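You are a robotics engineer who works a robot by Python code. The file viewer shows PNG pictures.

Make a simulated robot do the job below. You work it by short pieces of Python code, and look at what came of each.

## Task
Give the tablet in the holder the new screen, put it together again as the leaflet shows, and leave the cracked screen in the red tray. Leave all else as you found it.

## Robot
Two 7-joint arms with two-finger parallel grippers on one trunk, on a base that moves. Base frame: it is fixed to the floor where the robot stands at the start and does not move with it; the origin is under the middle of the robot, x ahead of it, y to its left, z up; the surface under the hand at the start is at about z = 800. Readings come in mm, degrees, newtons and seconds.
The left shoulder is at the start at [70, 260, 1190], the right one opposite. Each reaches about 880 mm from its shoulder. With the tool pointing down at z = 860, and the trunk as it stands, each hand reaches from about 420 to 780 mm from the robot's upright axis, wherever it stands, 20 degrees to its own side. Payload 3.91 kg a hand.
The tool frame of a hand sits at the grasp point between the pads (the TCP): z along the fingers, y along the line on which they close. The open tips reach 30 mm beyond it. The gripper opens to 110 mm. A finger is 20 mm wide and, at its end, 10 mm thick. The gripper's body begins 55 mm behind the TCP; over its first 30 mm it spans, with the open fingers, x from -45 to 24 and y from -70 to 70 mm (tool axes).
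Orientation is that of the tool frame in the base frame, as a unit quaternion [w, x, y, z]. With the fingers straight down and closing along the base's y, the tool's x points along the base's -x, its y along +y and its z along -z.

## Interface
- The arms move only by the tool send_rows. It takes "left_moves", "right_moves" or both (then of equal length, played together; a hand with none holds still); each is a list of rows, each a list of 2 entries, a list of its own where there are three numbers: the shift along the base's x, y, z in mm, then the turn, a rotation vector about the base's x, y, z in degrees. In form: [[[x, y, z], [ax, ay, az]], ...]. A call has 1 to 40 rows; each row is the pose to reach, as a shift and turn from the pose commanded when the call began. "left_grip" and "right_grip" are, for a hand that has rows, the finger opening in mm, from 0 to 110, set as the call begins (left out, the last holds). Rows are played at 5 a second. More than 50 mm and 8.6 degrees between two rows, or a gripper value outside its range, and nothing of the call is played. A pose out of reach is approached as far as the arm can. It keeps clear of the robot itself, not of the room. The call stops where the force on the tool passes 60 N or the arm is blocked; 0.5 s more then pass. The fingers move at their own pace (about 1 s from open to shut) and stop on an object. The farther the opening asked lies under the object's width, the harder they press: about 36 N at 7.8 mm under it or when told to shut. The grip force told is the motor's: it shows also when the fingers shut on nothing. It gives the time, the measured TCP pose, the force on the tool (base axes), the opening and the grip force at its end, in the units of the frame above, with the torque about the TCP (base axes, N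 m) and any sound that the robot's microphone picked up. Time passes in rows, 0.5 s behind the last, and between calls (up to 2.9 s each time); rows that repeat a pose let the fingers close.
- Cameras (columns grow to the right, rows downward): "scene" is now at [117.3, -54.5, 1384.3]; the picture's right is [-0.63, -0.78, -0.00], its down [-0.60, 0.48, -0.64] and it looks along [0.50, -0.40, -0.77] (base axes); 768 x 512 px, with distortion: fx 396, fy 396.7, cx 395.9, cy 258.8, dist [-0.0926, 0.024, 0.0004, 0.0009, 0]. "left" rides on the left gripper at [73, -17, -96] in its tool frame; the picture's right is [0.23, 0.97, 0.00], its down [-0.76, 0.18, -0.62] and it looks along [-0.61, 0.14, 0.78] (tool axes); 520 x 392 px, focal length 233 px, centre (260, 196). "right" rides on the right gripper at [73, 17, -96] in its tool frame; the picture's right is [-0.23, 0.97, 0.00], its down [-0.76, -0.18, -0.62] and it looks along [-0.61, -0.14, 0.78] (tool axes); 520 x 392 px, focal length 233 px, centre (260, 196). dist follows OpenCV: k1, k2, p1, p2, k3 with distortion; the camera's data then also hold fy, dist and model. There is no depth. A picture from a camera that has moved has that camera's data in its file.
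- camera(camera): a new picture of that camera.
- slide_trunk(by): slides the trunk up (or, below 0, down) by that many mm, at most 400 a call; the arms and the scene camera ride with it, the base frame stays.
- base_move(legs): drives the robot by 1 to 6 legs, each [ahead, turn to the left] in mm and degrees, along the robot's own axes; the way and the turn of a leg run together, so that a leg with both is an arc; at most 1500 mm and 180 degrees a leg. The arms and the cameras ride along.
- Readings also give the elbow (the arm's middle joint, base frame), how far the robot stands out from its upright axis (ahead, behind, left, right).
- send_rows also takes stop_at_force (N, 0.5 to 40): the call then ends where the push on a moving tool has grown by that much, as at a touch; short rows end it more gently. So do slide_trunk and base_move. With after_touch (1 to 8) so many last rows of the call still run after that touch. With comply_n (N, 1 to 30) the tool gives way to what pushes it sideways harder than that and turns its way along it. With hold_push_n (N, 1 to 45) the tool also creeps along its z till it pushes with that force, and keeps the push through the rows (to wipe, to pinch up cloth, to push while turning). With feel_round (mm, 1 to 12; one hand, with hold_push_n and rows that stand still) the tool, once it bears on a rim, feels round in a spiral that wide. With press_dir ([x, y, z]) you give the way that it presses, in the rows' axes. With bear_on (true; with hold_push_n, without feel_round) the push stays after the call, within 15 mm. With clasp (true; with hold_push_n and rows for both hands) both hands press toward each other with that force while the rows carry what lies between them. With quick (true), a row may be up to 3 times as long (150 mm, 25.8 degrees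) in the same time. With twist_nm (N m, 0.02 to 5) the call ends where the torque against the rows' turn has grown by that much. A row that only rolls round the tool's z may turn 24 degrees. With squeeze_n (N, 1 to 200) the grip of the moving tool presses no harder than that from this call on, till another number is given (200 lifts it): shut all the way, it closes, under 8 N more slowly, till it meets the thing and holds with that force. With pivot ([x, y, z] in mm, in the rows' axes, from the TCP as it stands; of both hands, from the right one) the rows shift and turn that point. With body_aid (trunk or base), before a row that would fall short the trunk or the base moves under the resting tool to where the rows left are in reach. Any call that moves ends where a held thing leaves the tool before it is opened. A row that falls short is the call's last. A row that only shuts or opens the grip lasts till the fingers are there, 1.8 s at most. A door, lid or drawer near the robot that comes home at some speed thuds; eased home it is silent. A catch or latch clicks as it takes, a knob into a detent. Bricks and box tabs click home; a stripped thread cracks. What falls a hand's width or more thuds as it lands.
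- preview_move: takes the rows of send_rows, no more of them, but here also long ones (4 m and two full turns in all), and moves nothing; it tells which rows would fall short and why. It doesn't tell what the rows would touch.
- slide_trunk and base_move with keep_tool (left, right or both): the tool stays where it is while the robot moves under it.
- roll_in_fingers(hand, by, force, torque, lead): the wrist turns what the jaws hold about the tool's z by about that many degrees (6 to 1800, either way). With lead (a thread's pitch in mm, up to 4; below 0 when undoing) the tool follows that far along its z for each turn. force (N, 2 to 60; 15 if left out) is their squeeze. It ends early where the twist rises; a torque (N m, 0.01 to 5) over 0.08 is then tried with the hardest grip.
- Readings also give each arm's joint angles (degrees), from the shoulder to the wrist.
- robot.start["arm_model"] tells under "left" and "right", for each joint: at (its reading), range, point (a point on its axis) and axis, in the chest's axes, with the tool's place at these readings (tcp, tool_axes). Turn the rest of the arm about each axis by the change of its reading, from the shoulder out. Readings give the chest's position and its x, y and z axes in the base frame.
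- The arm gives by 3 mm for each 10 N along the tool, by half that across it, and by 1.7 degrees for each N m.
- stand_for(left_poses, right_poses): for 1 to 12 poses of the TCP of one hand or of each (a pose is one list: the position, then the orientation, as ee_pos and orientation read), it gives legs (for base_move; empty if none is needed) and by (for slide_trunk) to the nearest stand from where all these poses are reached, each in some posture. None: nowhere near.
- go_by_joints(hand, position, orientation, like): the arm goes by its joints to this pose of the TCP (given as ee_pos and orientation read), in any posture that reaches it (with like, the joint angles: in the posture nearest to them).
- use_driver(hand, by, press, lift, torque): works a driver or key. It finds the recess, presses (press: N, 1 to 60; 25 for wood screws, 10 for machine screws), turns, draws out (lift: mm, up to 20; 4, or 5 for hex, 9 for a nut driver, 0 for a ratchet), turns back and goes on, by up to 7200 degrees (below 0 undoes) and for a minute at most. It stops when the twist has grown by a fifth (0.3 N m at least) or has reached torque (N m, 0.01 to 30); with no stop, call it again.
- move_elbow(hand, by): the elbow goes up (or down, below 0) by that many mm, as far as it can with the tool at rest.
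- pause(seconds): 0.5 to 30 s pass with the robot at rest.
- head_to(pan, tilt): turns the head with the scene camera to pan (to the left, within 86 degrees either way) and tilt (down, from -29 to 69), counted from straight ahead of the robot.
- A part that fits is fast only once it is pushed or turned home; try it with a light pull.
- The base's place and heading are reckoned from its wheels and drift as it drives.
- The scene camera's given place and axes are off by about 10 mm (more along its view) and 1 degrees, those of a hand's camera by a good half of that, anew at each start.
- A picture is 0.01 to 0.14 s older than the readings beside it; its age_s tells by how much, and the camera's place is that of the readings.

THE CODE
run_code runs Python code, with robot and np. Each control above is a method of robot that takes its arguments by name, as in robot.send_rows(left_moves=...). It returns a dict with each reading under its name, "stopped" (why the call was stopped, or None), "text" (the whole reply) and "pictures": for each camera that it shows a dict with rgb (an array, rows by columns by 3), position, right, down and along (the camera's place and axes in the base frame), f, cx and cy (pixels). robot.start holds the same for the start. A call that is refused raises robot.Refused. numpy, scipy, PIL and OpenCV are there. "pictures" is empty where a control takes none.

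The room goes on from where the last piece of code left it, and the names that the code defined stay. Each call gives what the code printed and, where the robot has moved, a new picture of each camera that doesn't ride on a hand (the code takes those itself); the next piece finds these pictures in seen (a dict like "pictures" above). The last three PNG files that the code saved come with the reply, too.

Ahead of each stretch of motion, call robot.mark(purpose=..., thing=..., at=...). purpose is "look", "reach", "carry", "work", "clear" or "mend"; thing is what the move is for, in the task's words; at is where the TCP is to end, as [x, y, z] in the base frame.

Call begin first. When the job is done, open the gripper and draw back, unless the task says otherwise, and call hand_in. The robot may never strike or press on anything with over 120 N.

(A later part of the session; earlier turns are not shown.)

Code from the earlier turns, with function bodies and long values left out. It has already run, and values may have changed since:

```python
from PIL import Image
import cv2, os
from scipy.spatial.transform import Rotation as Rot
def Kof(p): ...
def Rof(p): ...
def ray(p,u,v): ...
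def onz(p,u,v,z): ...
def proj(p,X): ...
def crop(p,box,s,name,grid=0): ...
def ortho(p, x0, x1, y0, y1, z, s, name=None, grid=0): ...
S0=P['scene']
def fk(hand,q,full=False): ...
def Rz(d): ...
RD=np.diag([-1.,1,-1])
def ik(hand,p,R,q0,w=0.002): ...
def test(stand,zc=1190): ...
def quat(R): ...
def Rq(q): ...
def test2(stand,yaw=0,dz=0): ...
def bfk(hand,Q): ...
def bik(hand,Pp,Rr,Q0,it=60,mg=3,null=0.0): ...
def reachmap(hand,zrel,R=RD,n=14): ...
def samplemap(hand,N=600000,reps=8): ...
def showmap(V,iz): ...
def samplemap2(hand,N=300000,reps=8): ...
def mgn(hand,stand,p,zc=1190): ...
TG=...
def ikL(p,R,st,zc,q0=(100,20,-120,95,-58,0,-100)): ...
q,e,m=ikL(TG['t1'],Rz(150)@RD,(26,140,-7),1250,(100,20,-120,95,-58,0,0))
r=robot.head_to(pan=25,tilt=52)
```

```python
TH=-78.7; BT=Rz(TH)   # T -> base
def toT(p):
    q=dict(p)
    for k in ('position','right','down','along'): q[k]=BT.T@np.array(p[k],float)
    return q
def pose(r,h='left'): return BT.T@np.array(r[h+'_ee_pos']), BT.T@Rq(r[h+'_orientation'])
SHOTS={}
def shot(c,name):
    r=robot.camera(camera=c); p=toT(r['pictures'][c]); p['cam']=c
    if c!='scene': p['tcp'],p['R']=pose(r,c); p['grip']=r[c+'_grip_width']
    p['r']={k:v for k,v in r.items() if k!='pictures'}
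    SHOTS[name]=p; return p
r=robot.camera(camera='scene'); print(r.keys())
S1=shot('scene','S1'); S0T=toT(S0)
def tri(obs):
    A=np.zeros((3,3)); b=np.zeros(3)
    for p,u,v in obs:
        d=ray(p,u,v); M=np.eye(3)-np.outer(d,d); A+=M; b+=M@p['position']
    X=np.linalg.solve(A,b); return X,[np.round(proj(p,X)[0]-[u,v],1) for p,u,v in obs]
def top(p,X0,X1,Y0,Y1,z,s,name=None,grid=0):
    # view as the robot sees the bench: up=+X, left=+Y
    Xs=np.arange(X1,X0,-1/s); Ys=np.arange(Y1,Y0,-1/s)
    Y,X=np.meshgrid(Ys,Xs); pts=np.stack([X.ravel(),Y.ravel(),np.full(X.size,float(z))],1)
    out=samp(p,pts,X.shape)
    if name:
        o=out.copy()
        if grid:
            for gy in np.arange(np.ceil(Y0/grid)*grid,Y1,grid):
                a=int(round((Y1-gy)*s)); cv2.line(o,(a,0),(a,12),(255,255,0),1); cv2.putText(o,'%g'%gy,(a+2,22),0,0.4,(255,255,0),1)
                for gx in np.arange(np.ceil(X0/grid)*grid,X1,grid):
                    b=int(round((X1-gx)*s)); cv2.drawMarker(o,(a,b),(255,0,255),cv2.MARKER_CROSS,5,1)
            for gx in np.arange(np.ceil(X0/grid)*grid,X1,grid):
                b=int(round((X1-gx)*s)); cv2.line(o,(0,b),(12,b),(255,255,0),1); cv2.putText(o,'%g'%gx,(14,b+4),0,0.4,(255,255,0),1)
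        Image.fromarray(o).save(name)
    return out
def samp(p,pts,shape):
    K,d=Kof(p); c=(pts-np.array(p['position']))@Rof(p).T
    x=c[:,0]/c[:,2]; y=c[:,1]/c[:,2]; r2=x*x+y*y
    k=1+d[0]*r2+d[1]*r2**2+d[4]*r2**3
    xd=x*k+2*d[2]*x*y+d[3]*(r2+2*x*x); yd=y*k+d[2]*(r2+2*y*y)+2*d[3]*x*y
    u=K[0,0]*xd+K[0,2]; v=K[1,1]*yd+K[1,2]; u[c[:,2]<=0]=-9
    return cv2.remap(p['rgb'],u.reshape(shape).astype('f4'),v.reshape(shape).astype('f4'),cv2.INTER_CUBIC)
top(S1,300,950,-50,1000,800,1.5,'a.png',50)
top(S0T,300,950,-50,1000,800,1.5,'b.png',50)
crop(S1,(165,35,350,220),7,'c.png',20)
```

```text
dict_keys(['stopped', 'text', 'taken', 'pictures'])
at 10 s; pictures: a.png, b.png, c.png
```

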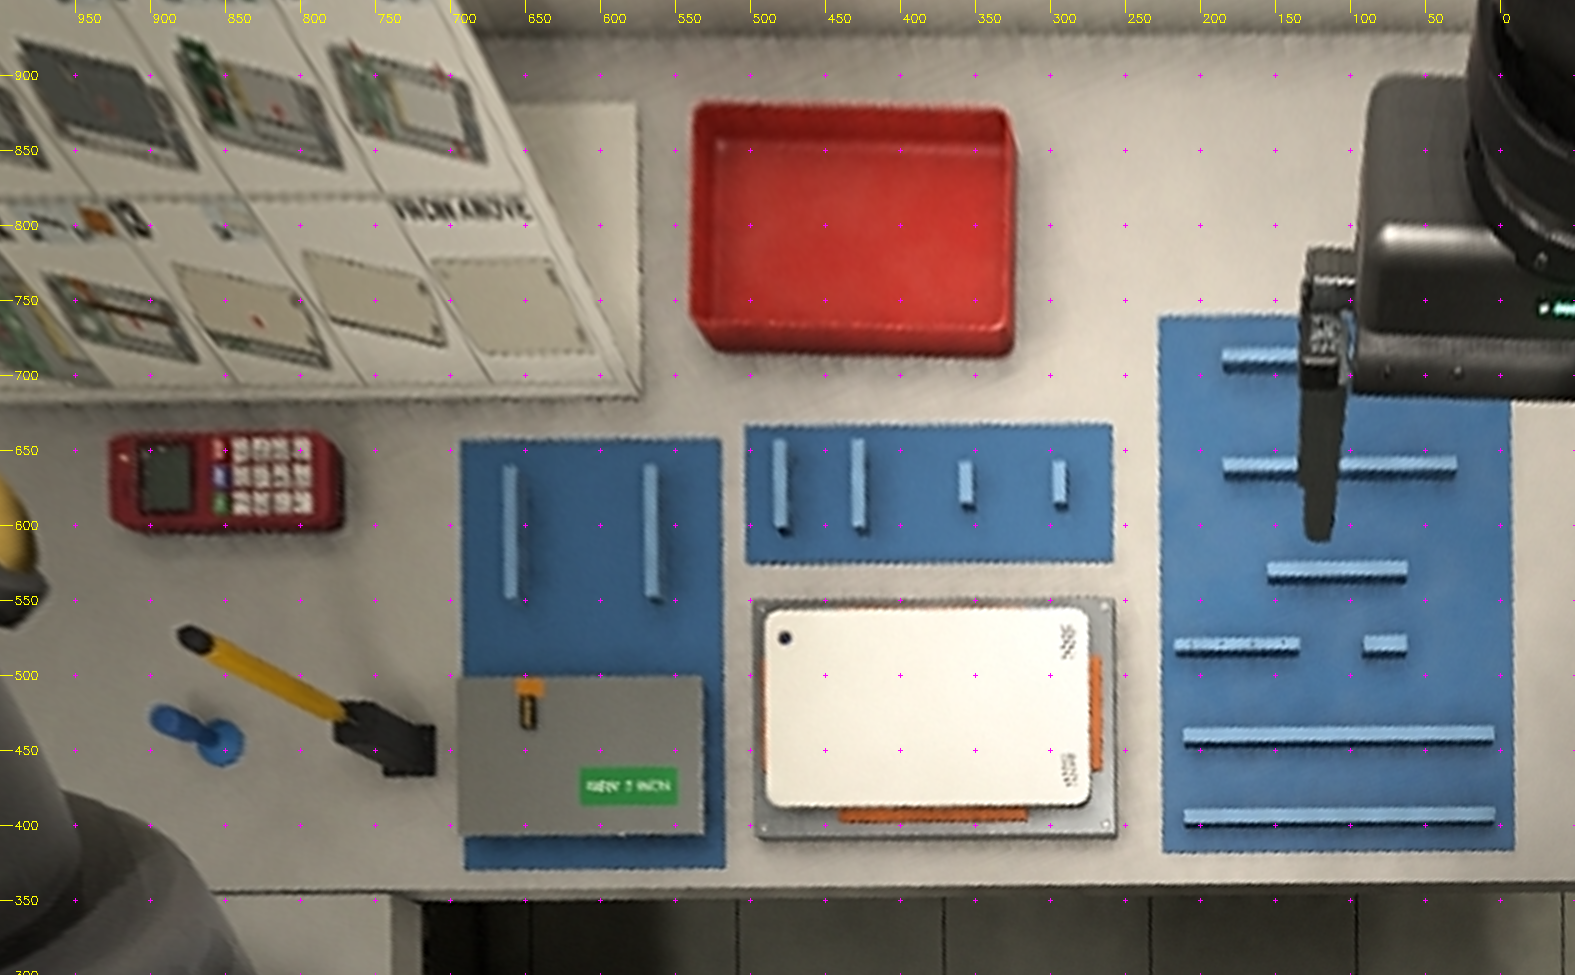

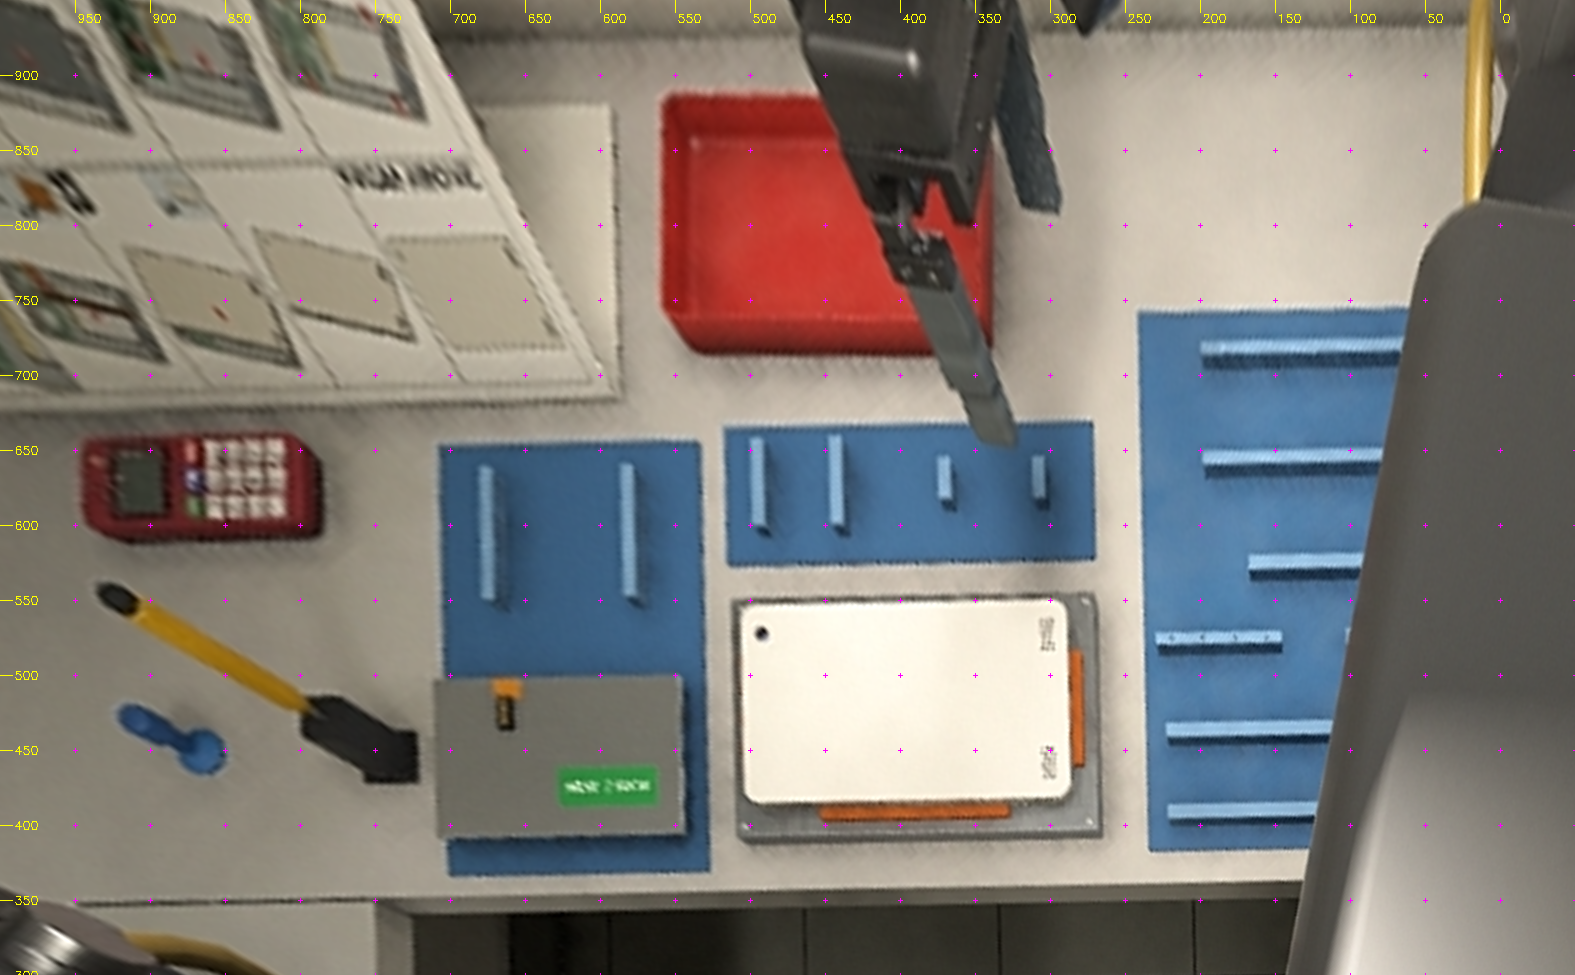

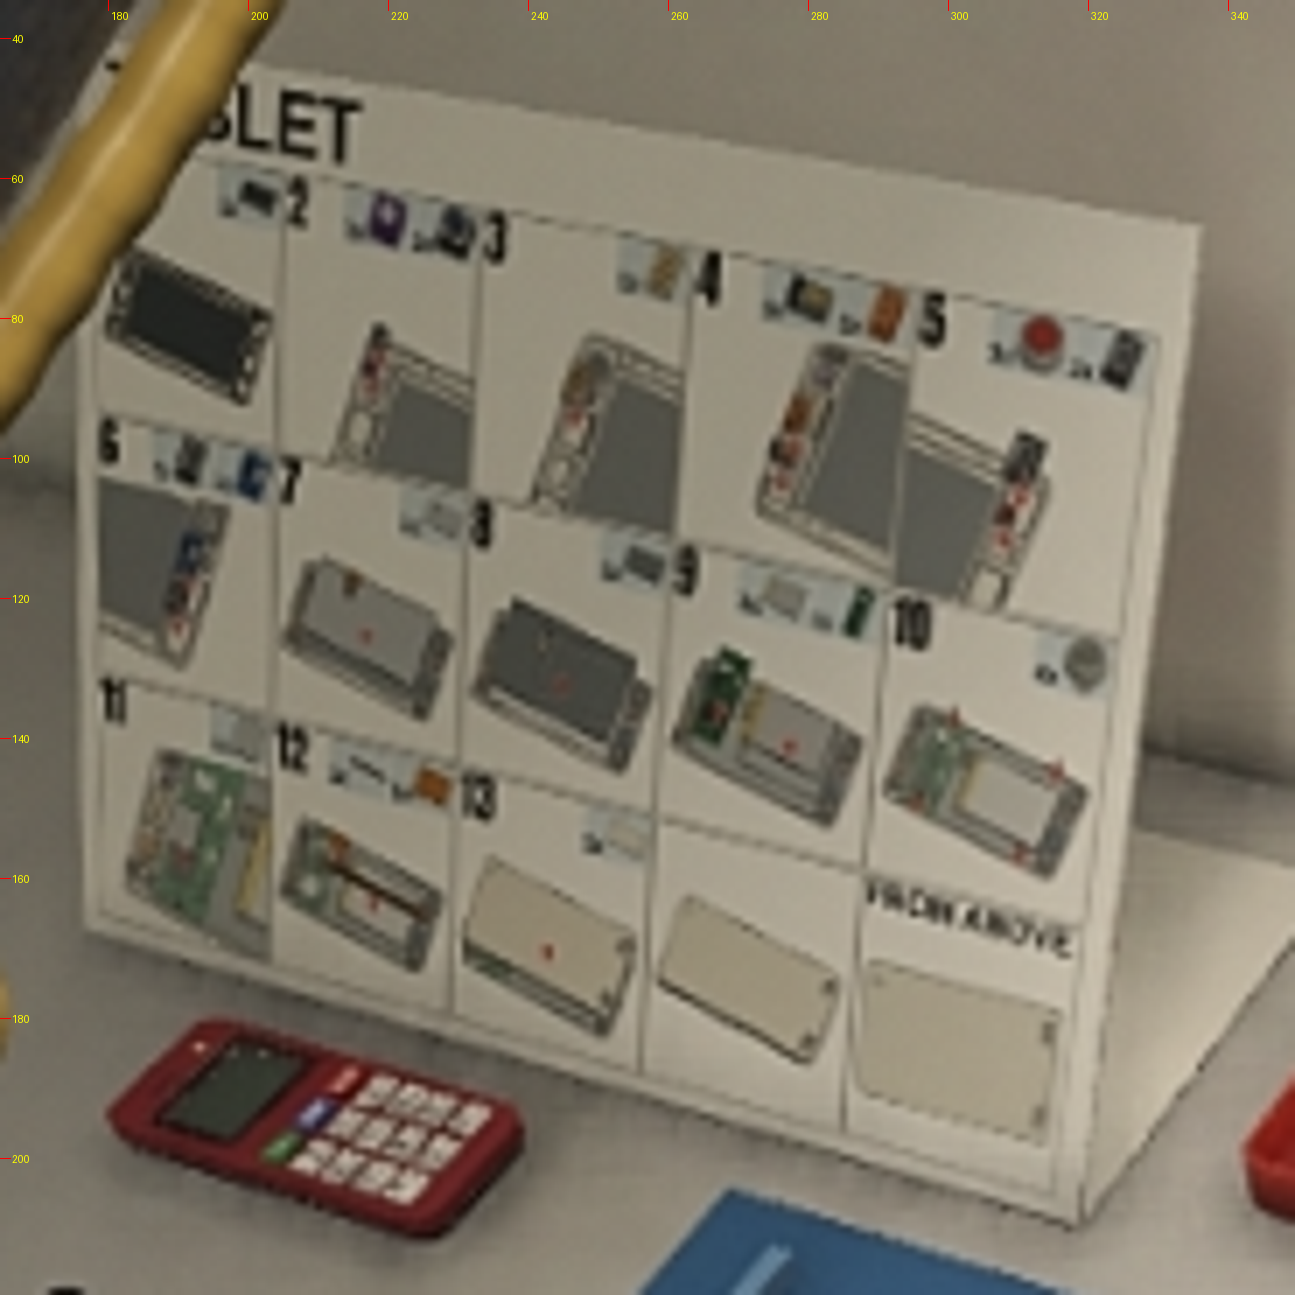

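```python
from scipy.spatial.transform import Slerp
LAST={}
def upd(r):
    if 'left_ee_pos' in r: LAST.update({k:v for k,v in r.items() if k!='pictures'})
    return r
def cur(h='left'): return pose(LAST,h)
def Ry(d): return Rot.from_euler('y',d,degrees=True).as_matrix()
def Rx(d): return Rot.from_euler('x',d,degrees=True).as_matrix()
def ori(yaw,tilt=0): return Ry(-tilt)@Rz(yaw)@RD
def yawof(R): return np.degrees(np.arctan2(-R[1,0],-R[0,0]))%360
def plan(wps,h='left',v=40,w=8.0,blend=25,start=None,ease=True):
    p0,R0_=start if start else cur(h)
    Ps=[p0]; Rs=[R0_]
    for a in wps:
        Ps.append(np.array(a[0],float)); Rs.append(a[1] if len(a)>1 and a[1] is not None else Rs[-1])
    D=[];Q=[]
    for i in range(len(Ps)-1):
        rv=Rot.from_matrix(Rs[i+1]@Rs[i].T).as_rotvec()
        n=max(2,int(40*max(np.linalg.norm(Ps[i+1]-Ps[i])/v,np.degrees(np.linalg.norm(rv))/w)))
        for t in np.arange(n)/n:
            D.append(Ps[i]+t*(Ps[i+1]-Ps[i])); Q.append((Rot.from_rotvec(rv*t)*Rot.from_matrix(Rs[i])).as_quat())
    D.append(Ps[-1]); Q.append(Rot.from_matrix(Rs[-1]).as_quat()); D=np.array(D); Q=np.array(Q)
    for i in range(1,len(Q)):
        if Q[i]@Q[i-1]<0: Q[i]*=-1
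    k=int(40*blend/v) if ease else 0
    if k>0:
        ker=np.ones(2*k+1)/(2*k+1)
        sm=lambda A:np.stack([np.convolve(np.r_[[A[0,j]]*(2*k),A[:,j],[A[-1,j]]*(2*k)],ker,'valid') for j in range(A.shape[1])],1)
        D=sm(D); Q=sm(Q)
    n=max(1,int(np.ceil((len(D)-1)/40))); idx=np.round(np.linspace(0,len(D)-1,n+1)).astype(int)[1:]
    rows=[]
    for i in idx:
        Ri=Rot.from_quat(Q[i]).as_matrix()
        rows.append([[float(x) for x in BT@(D[i]-p0)],[float(x) for x in BT@np.degrees(Rot.from_matrix(Ri@R0_.T).as_rotvec())]])
    return rows
def brief(r,h='left'):
    p,R=pose(r,h)
    s=f"t={r['clock']} {h} T={p} yaw={yawof(R):.1f} z={np.round(R[:,2],3).tolist()} F={BT.T@np.array(r[h+'_ft_force'])} M={np.round(BT.T@np.array(r[h+'_ft_torque']),2).tolist()} w={r[h+'_grip_width']} gf={r[h+'_gripper_force']} q={r[h+'_joint angles']} stop={r['stopped']}"
    known=('clock','left_','right_','trunk travel','robot x','stands out','chest ','head pan')
    ex=[l for l in r['text'].split('\n') if not l.startswith(known)]
    print(s,*ex,sep='\n   ')
def go(wps,h='left',grip=None,v=40,w=8.0,blend=25,hold=0,start=None,ease=True,**kw):
    rows=plan(wps,h,v,w,blend,start,ease); rows+= [rows[-1]]*hold
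    a={h+'_moves':rows}
    if grip is not None: a[h+'_grip']=grip
    r=upd(robot.send_rows(**a,**kw)); brief(r,h); return r
def prev(wps,h='left',start=None,**k):
    rows=plan(wps,h,**k); print(len(rows),'rows')
    if len(rows)>40: rows=[rows[i] for i in np.round(np.linspace(0,len(rows)-1,40)).astype(int)]
    print(robot.preview_move(**{h+'_moves':rows})['text'])
def mark(purpose,thing,at): robot.mark(purpose=purpose,thing=thing,at=[float(x) for x in BT@np.array(at,float)])
def shot(c,name):
    r=robot.camera(camera=c); p=toT(r['pictures'][c]); p['cam']=c
    if c!='scene': p['tcp'],p['R']=cur(c); p['grip']=LAST[c+'_grip_width']
    SHOTS[name]=p; return p
def big(p,name,s=2.5): return crop(p,(0,0,520,300),s,name,20)
LAST.update({'left_ee_pos':[151.7,-386.2,1089.7],'left_orientation':[0.001,0.65,0.76,0.0],'left_grip_width':109.9,'right_ee_pos':[-319.8,-445.1,1026.1],'right_orientation':[-0.001,0.65,0.76,0.0],'right_grip_width':110})
print(cur(),yawof(cur()[1]))
W1=((470,400,1010),ori(110)); W2=((600,640,1000),ori(180,45)); W3=((637,720,945),ori(180,60)); W4=((637,870,945),ori(180,60))
prev([W1]); prev([W1,W2,W3]); prev([W1,W2,W3,W4]); prev([W1,W2,W3,W4,((470,850,960),ori(190)),((445,850,850),ori(190))])
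```

```text
(array([ 408.4,   73.1, 1089.7]), array([[-1.,  0.,  0.],
       [ 0.,  1.,  0.],
       [-0.,  0., -1.]])) 357.62163992011415
16 rows
every row is in reach
29 rows
left hand would fall short: row 26 (row 26: joint 3, 7 at its end (1 is at the shoulder); short by 22.0 mm and 251.0 degrees; another posture of the arm reaches the last pose; with body_aid the robot looks for a place from which the rows are in reach)
32 rows
left hand would fall short: row 25 (row 25: joint 3, 7 at its end (1 is at the shoulder); short by 22.0 mm and 250.0 degrees; another posture of the arm reaches the last pose; with body_aid the robot looks for a place from which the rows are in reach)
43 rows
left hand would fall short: row 24 (row 24: joint 3, 7 at its end (1 is at the shoulder); short by 24.0 mm and 253.0 degrees; another posture of the arm reaches the last pose; with body_aid the robot looks for a place from which the rows are in reach)
at 10 s; pictures: scene
```

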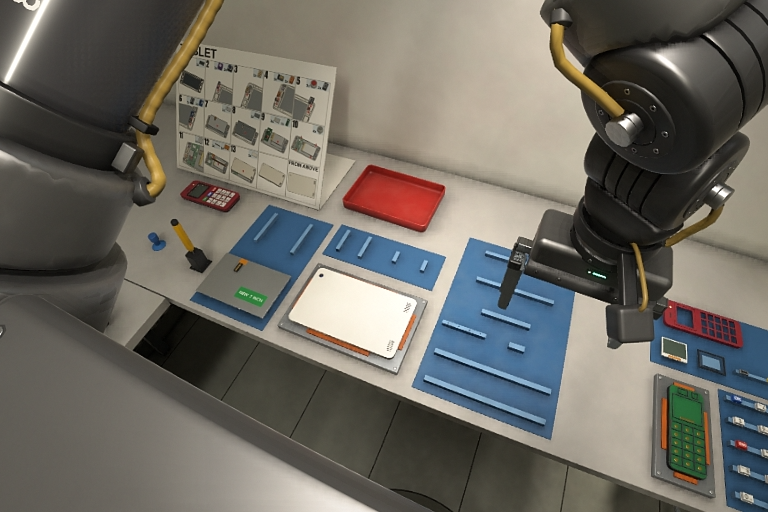

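```python
_plan0=plan
def plan(wps,h='left',v=40,w=8.0,blend=25,start=None,ease=True):
    rows=_plan0(wps,h,v,w,blend,start,ease); pv=np.zeros(3)
    for r_ in rows:
        a=np.array(r_[1]); n=np.linalg.norm(a)
        if n>1:
            b=a*(n-360)/n
            if np.linalg.norm(b-pv)<np.linalg.norm(a-pv): a=b
        r_[1]=[float(x) for x in a]; pv=a
    return rows
prev([W1,W2,W3]); prev([W1,W2,W3,W4]); prev([W1,W2,W3,W4,((470,850,960),ori(190)),((445,850,850),ori(190))])
CH=dict(p=BT.T@np.array([129.1,-0.6,1257.8]),R=BT.T@np.array([[0.154,-0.9881,0.0001],[0.9881,0.154,0.0005],[-0.0006,0.0,1.0]]).T)
def ikT(p,R,q0,h='left'):
    q,e,m=ik(h,CH['R'].T@(np.array(p,float)-CH['p']),CH['R'].T@R,np.array(q0,float))
    pts=[CH['R']@a+CH['p'] for a in fk(h,q,True)[2]]
    return q,e,m,pts
q=[130.5,-9.3,-117.1,112.3,-44.0,25.3,-147.7]
for W in [W1,W2,W3,W4,((470,850,960),ori(190)),((445,850,850),ori(190))]:
    q,e,m,pts=ikT(*W,q); print(q,'%.1f %.0f'%(e,m),pts[3],pts[4])
```

```text
29 rows
every row is in reach
32 rows
every row is in reach
43 rows
every row is in reach
[ 114.    42.1 -122.4  126.   -67.1    5.3  -77.6] 0.0 17 [ 395.8  605.8 1364.1] [ 463.   399.  1277.2]
[ 67.3  81.4 -78.1 106.8 -37.5 -23.3 -74.7] 0.0 37 [ 204.7  749.6 1230.6] [ 421.1  669.6 1190.5]
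[ 42.9  78.5 -71.   87.4  -1.5 -10.4 -92.3] 0.0 57 [ 200.4  745.2 1188.8] [ 406.2  734.1 1077.7]
[ 47.2  73.7 -71.6  51.9  -5.   20.  -95.8] 0.0 50 [ 227.1  734.  1173.9] [ 410.7  843.7 1078.8]
[ 102.4   70.6 -123.7   52.2  -74.9   16.5  -95. ] 0.0 9 [ 271.5  725.5 1273.5] [ 475.8  828.8 1224.3]
[  73.8   71.4 -104.3   50.5  -63.2   14.2  -94.3] 0.0 21 [ 262.9  726.4 1209. ] [ 449.8  831.7 1115.1]
at 10 s; pictures: scene
```

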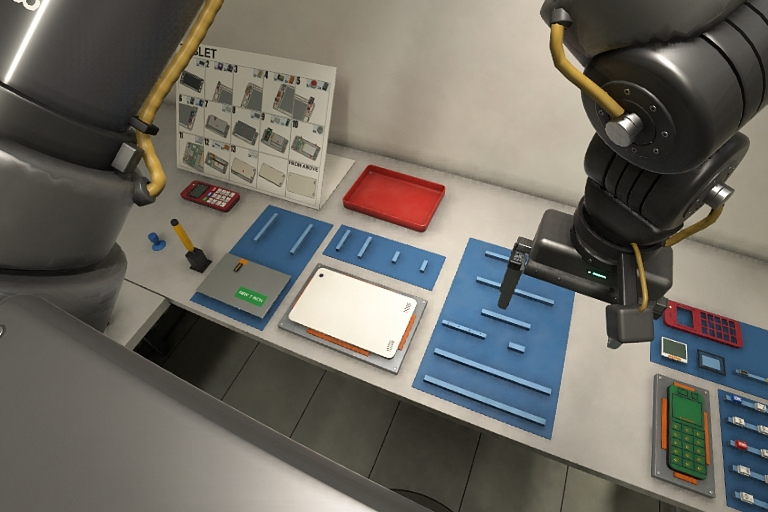

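```python
W1=((455,320,970),ori(105))
mark('reach','suction cup',W1[0])
r=go([W1])
A1=shot('left','A1'); big(A1,'a.png')
top(A1,330,720,200,720,800,2.5,'b.png',50)
```

```text
t=13.8 left T=[455.3 321.8 968.3] yaw=105.1 z=[0.0, -0.006, -1.0] F=[-0.6 -0.4  0.4] M=[-0.01, 0.02, -0.02] w=109.9 gf=0.1 q=[109.6, 27.8, -125.7, 126.4, -58.6, -0.7, -69.7] stop=None
   left joints allow a turn about the tool's z of: [100.0, -240.0]
at 14 s; pictures: scene, a.png, b.png
```

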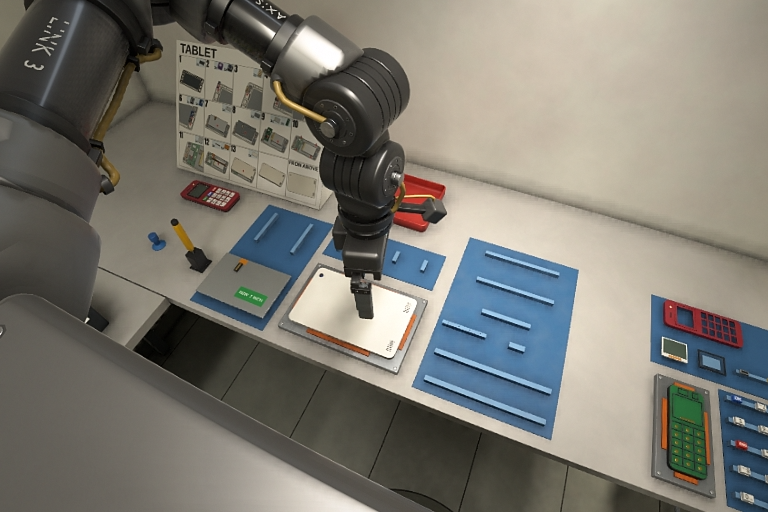

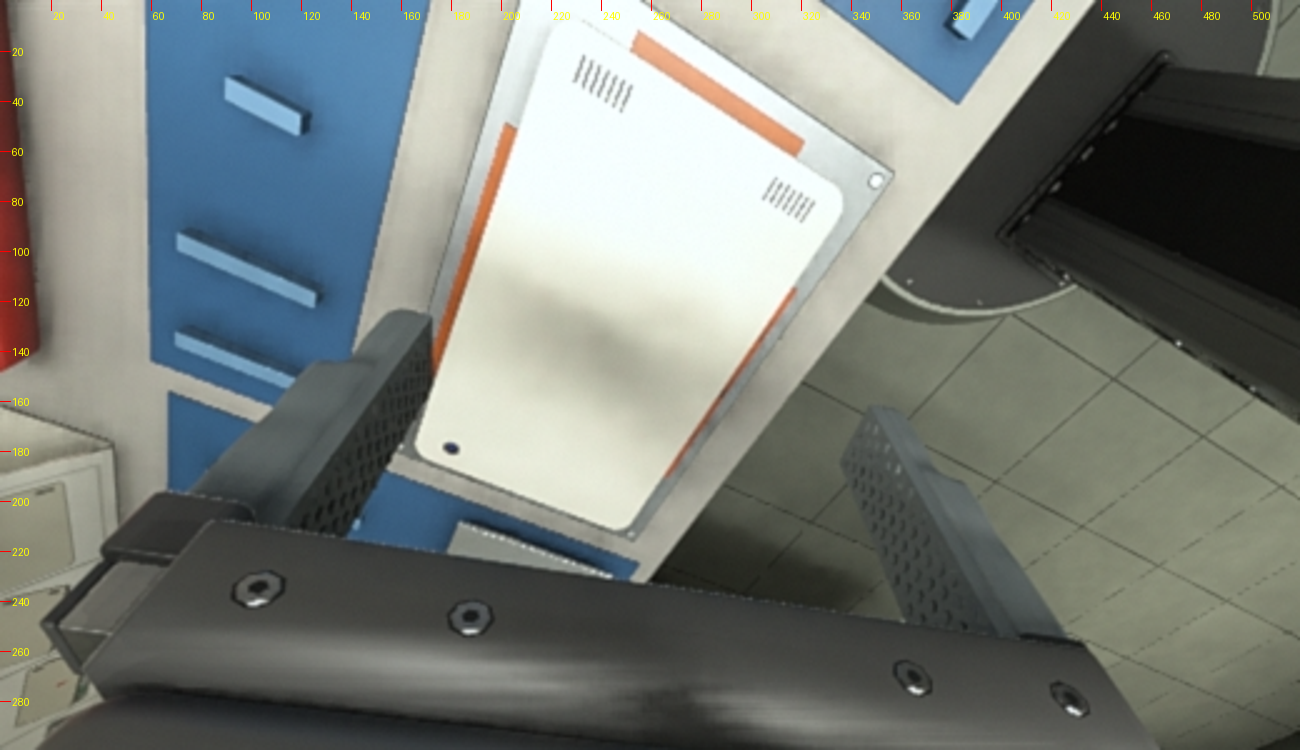

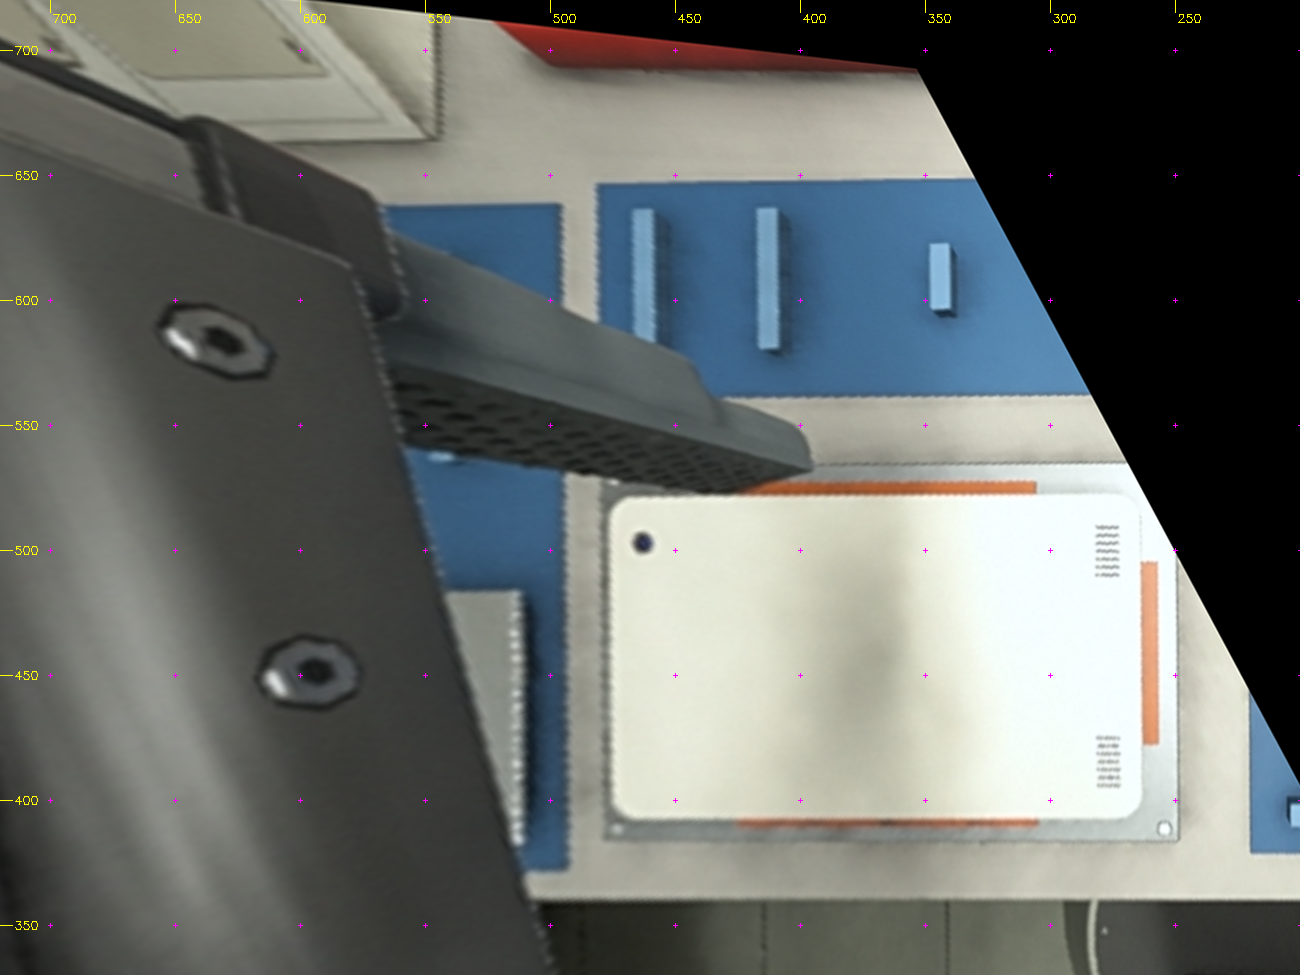

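```python
W2=((570,560,1010),ori(170,35)); W3=((612,690,960),ori(180,60))
prev([W2,W3])
mark('look','leaflet',W3[0])
r=go([W2,W3])
A2=shot('left','A2'); big(A2,'a.png',3)
```

```text
14 rows
every row is in reach
t=17.3 left T=[612.4 690.5 962.5] yaw=180.0 z=[0.864, 0.006, -0.503] F=[0.4 0.2 0. ] M=[0.0, 0.0, 0.02] w=109.9 gf=0.2 q=[89.1, 81.6, -126.0, 98.3, 6.4, -17.9, -85.5] stop=None
   left joints allow a turn about the tool's z of: [90.0, -260.0]
at 17 s; pictures: scene, a.png
```

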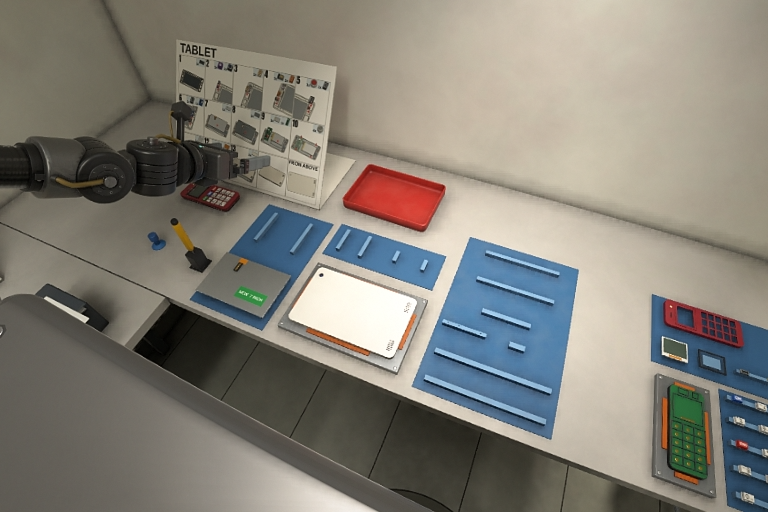

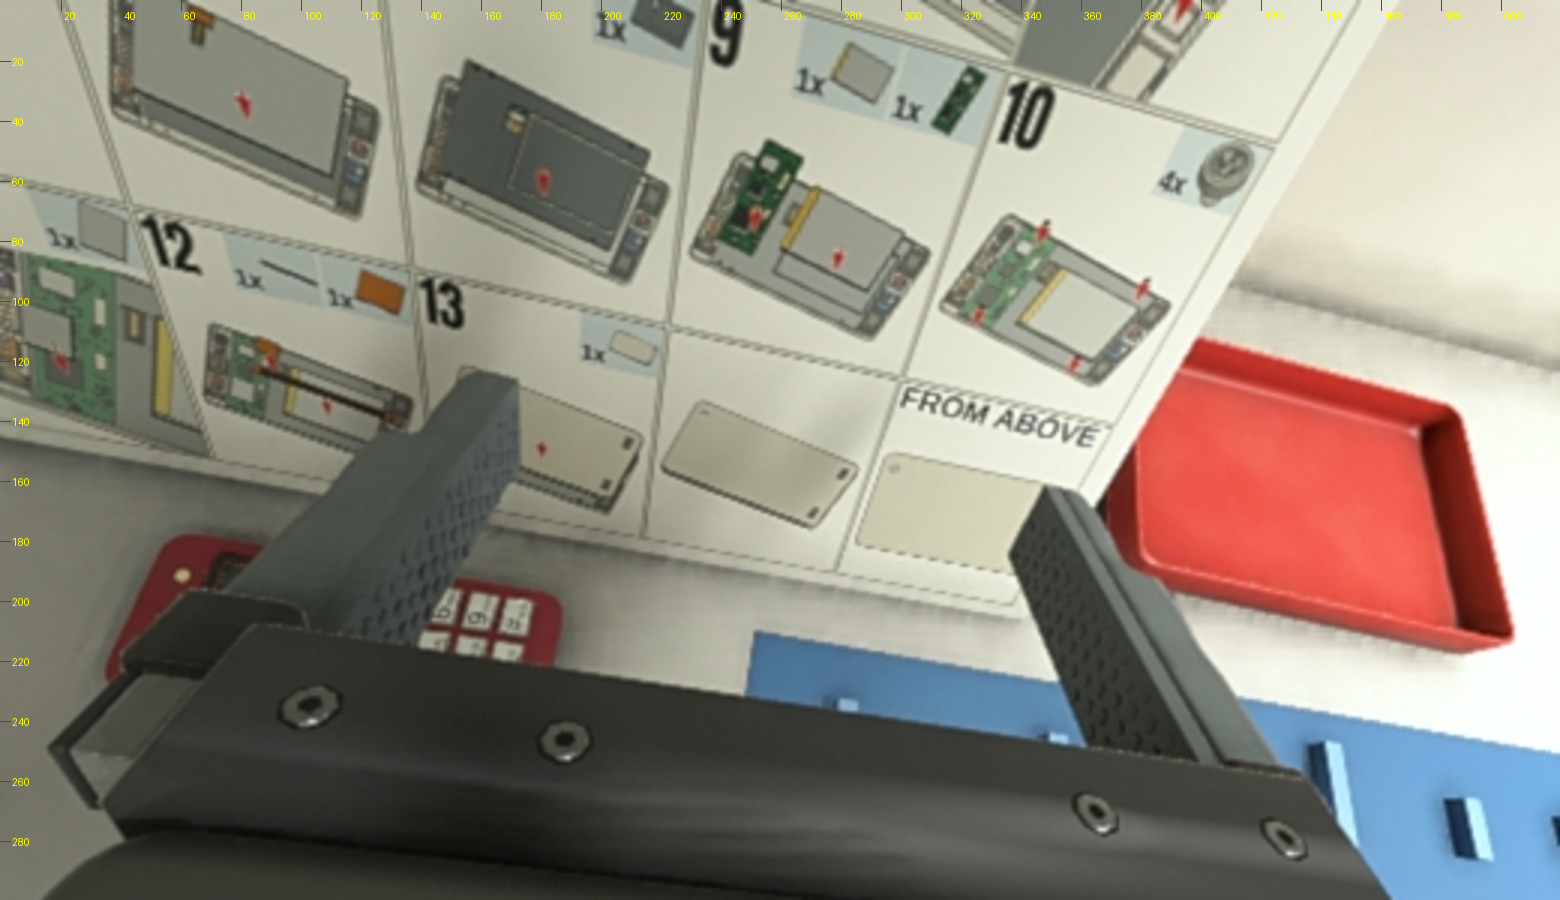

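```python
W4=((625,860,900),ori(180,62))
prev([((616,780,950),ori(180,60)),W4])
mark('look','leaflet',W4[0])
r=go([((616,780,950),ori(180,60)),W4])
A3=shot('left','A3'); big(A3,'a.png',3)
```

```text
6 rows
every row is in reach
t=18.9 left T=[623.9 860.5 898.6] yaw=180.1 z=[0.883, -0.007, -0.47] F=[ 0.6 -0.8  0.1] M=[0.01, -0.0, -0.05] w=109.9 gf=0.0 q=[58.4, 68.9, -114.4, 45.4, 27.1, 17.2, -69.9] stop=None
   left joints allow a turn about the tool's z of: [120.0, -360.0]
at 19 s; pictures: scene, a.png
```

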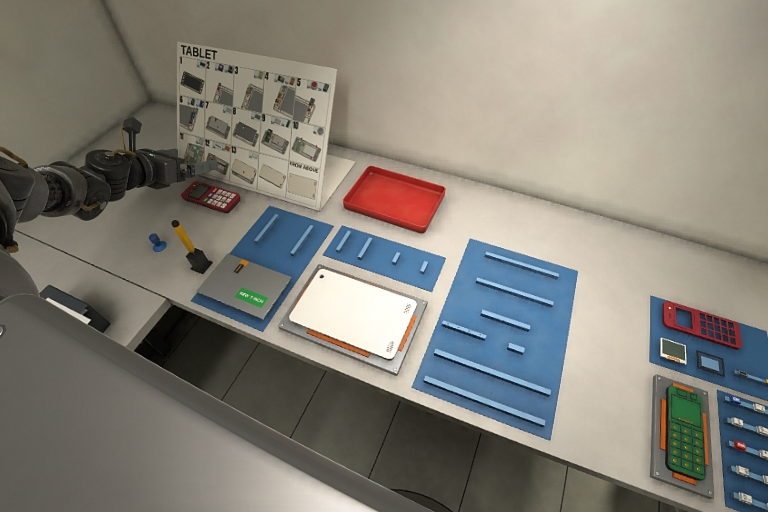

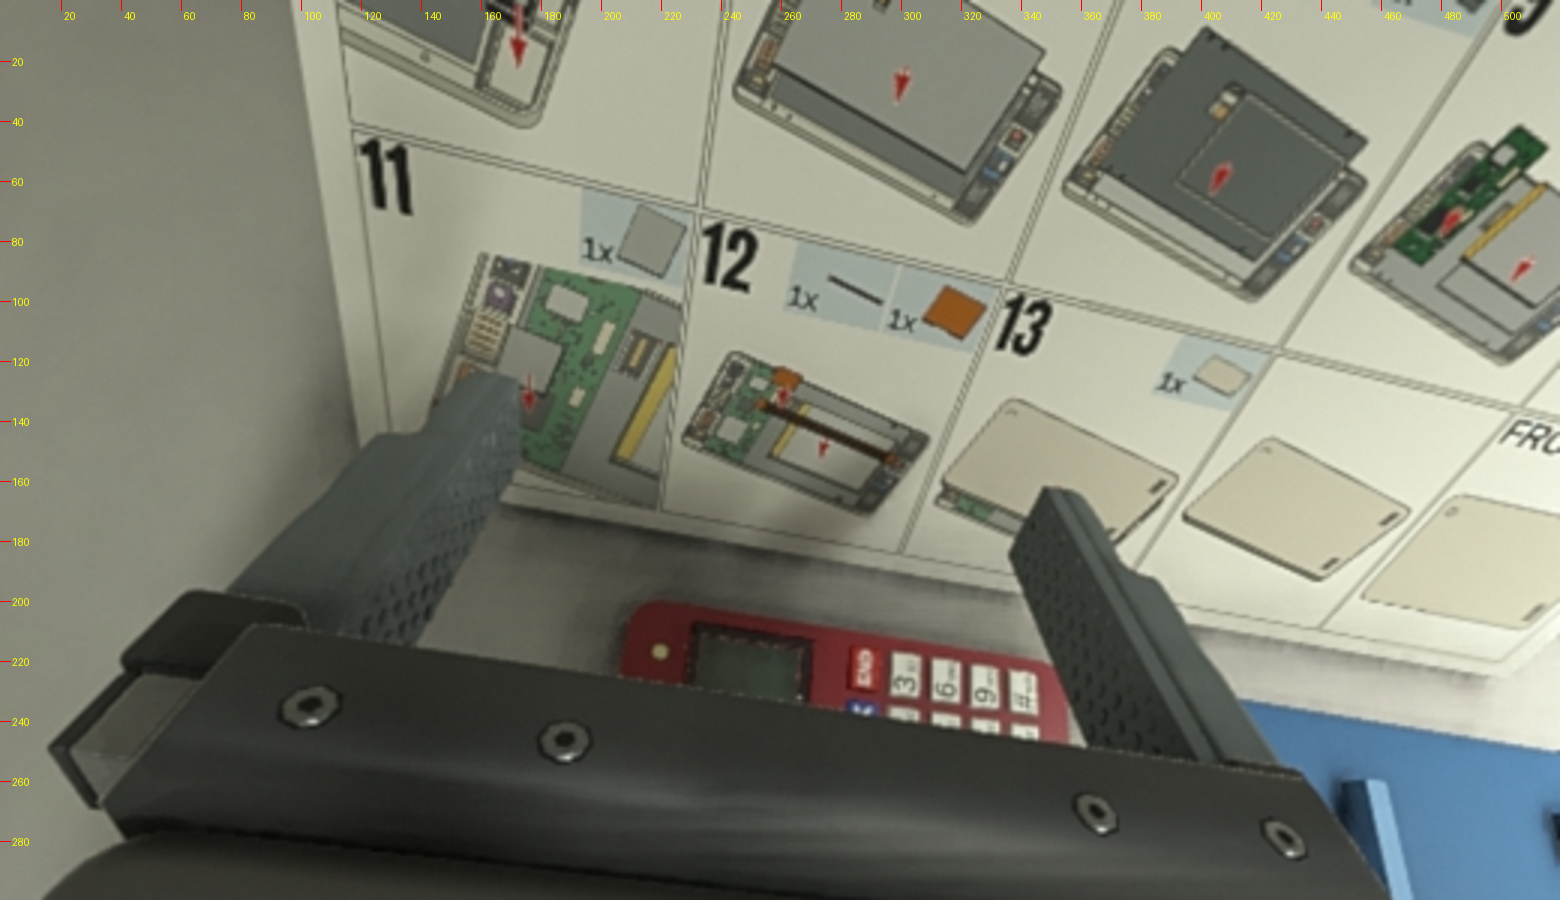

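```python
print(cur(), LAST['clock'])
crop(A3,(135,55,340,180),7.5,'a.png')
crop(A2,(225,0,430,135),7.5,'b.png')
crop(A2,(25,0,230,160),7,'c.png')
```

```text
(array([623.9, 860.5, 898.6]), array([[ 0.5, -0. ,  0.9],
       [ 0. , -1. , -0. ],
       [ 0.9,  0. , -0.5]])) 18.9
at 19 s; pictures: a.png, b.png, c.png
```

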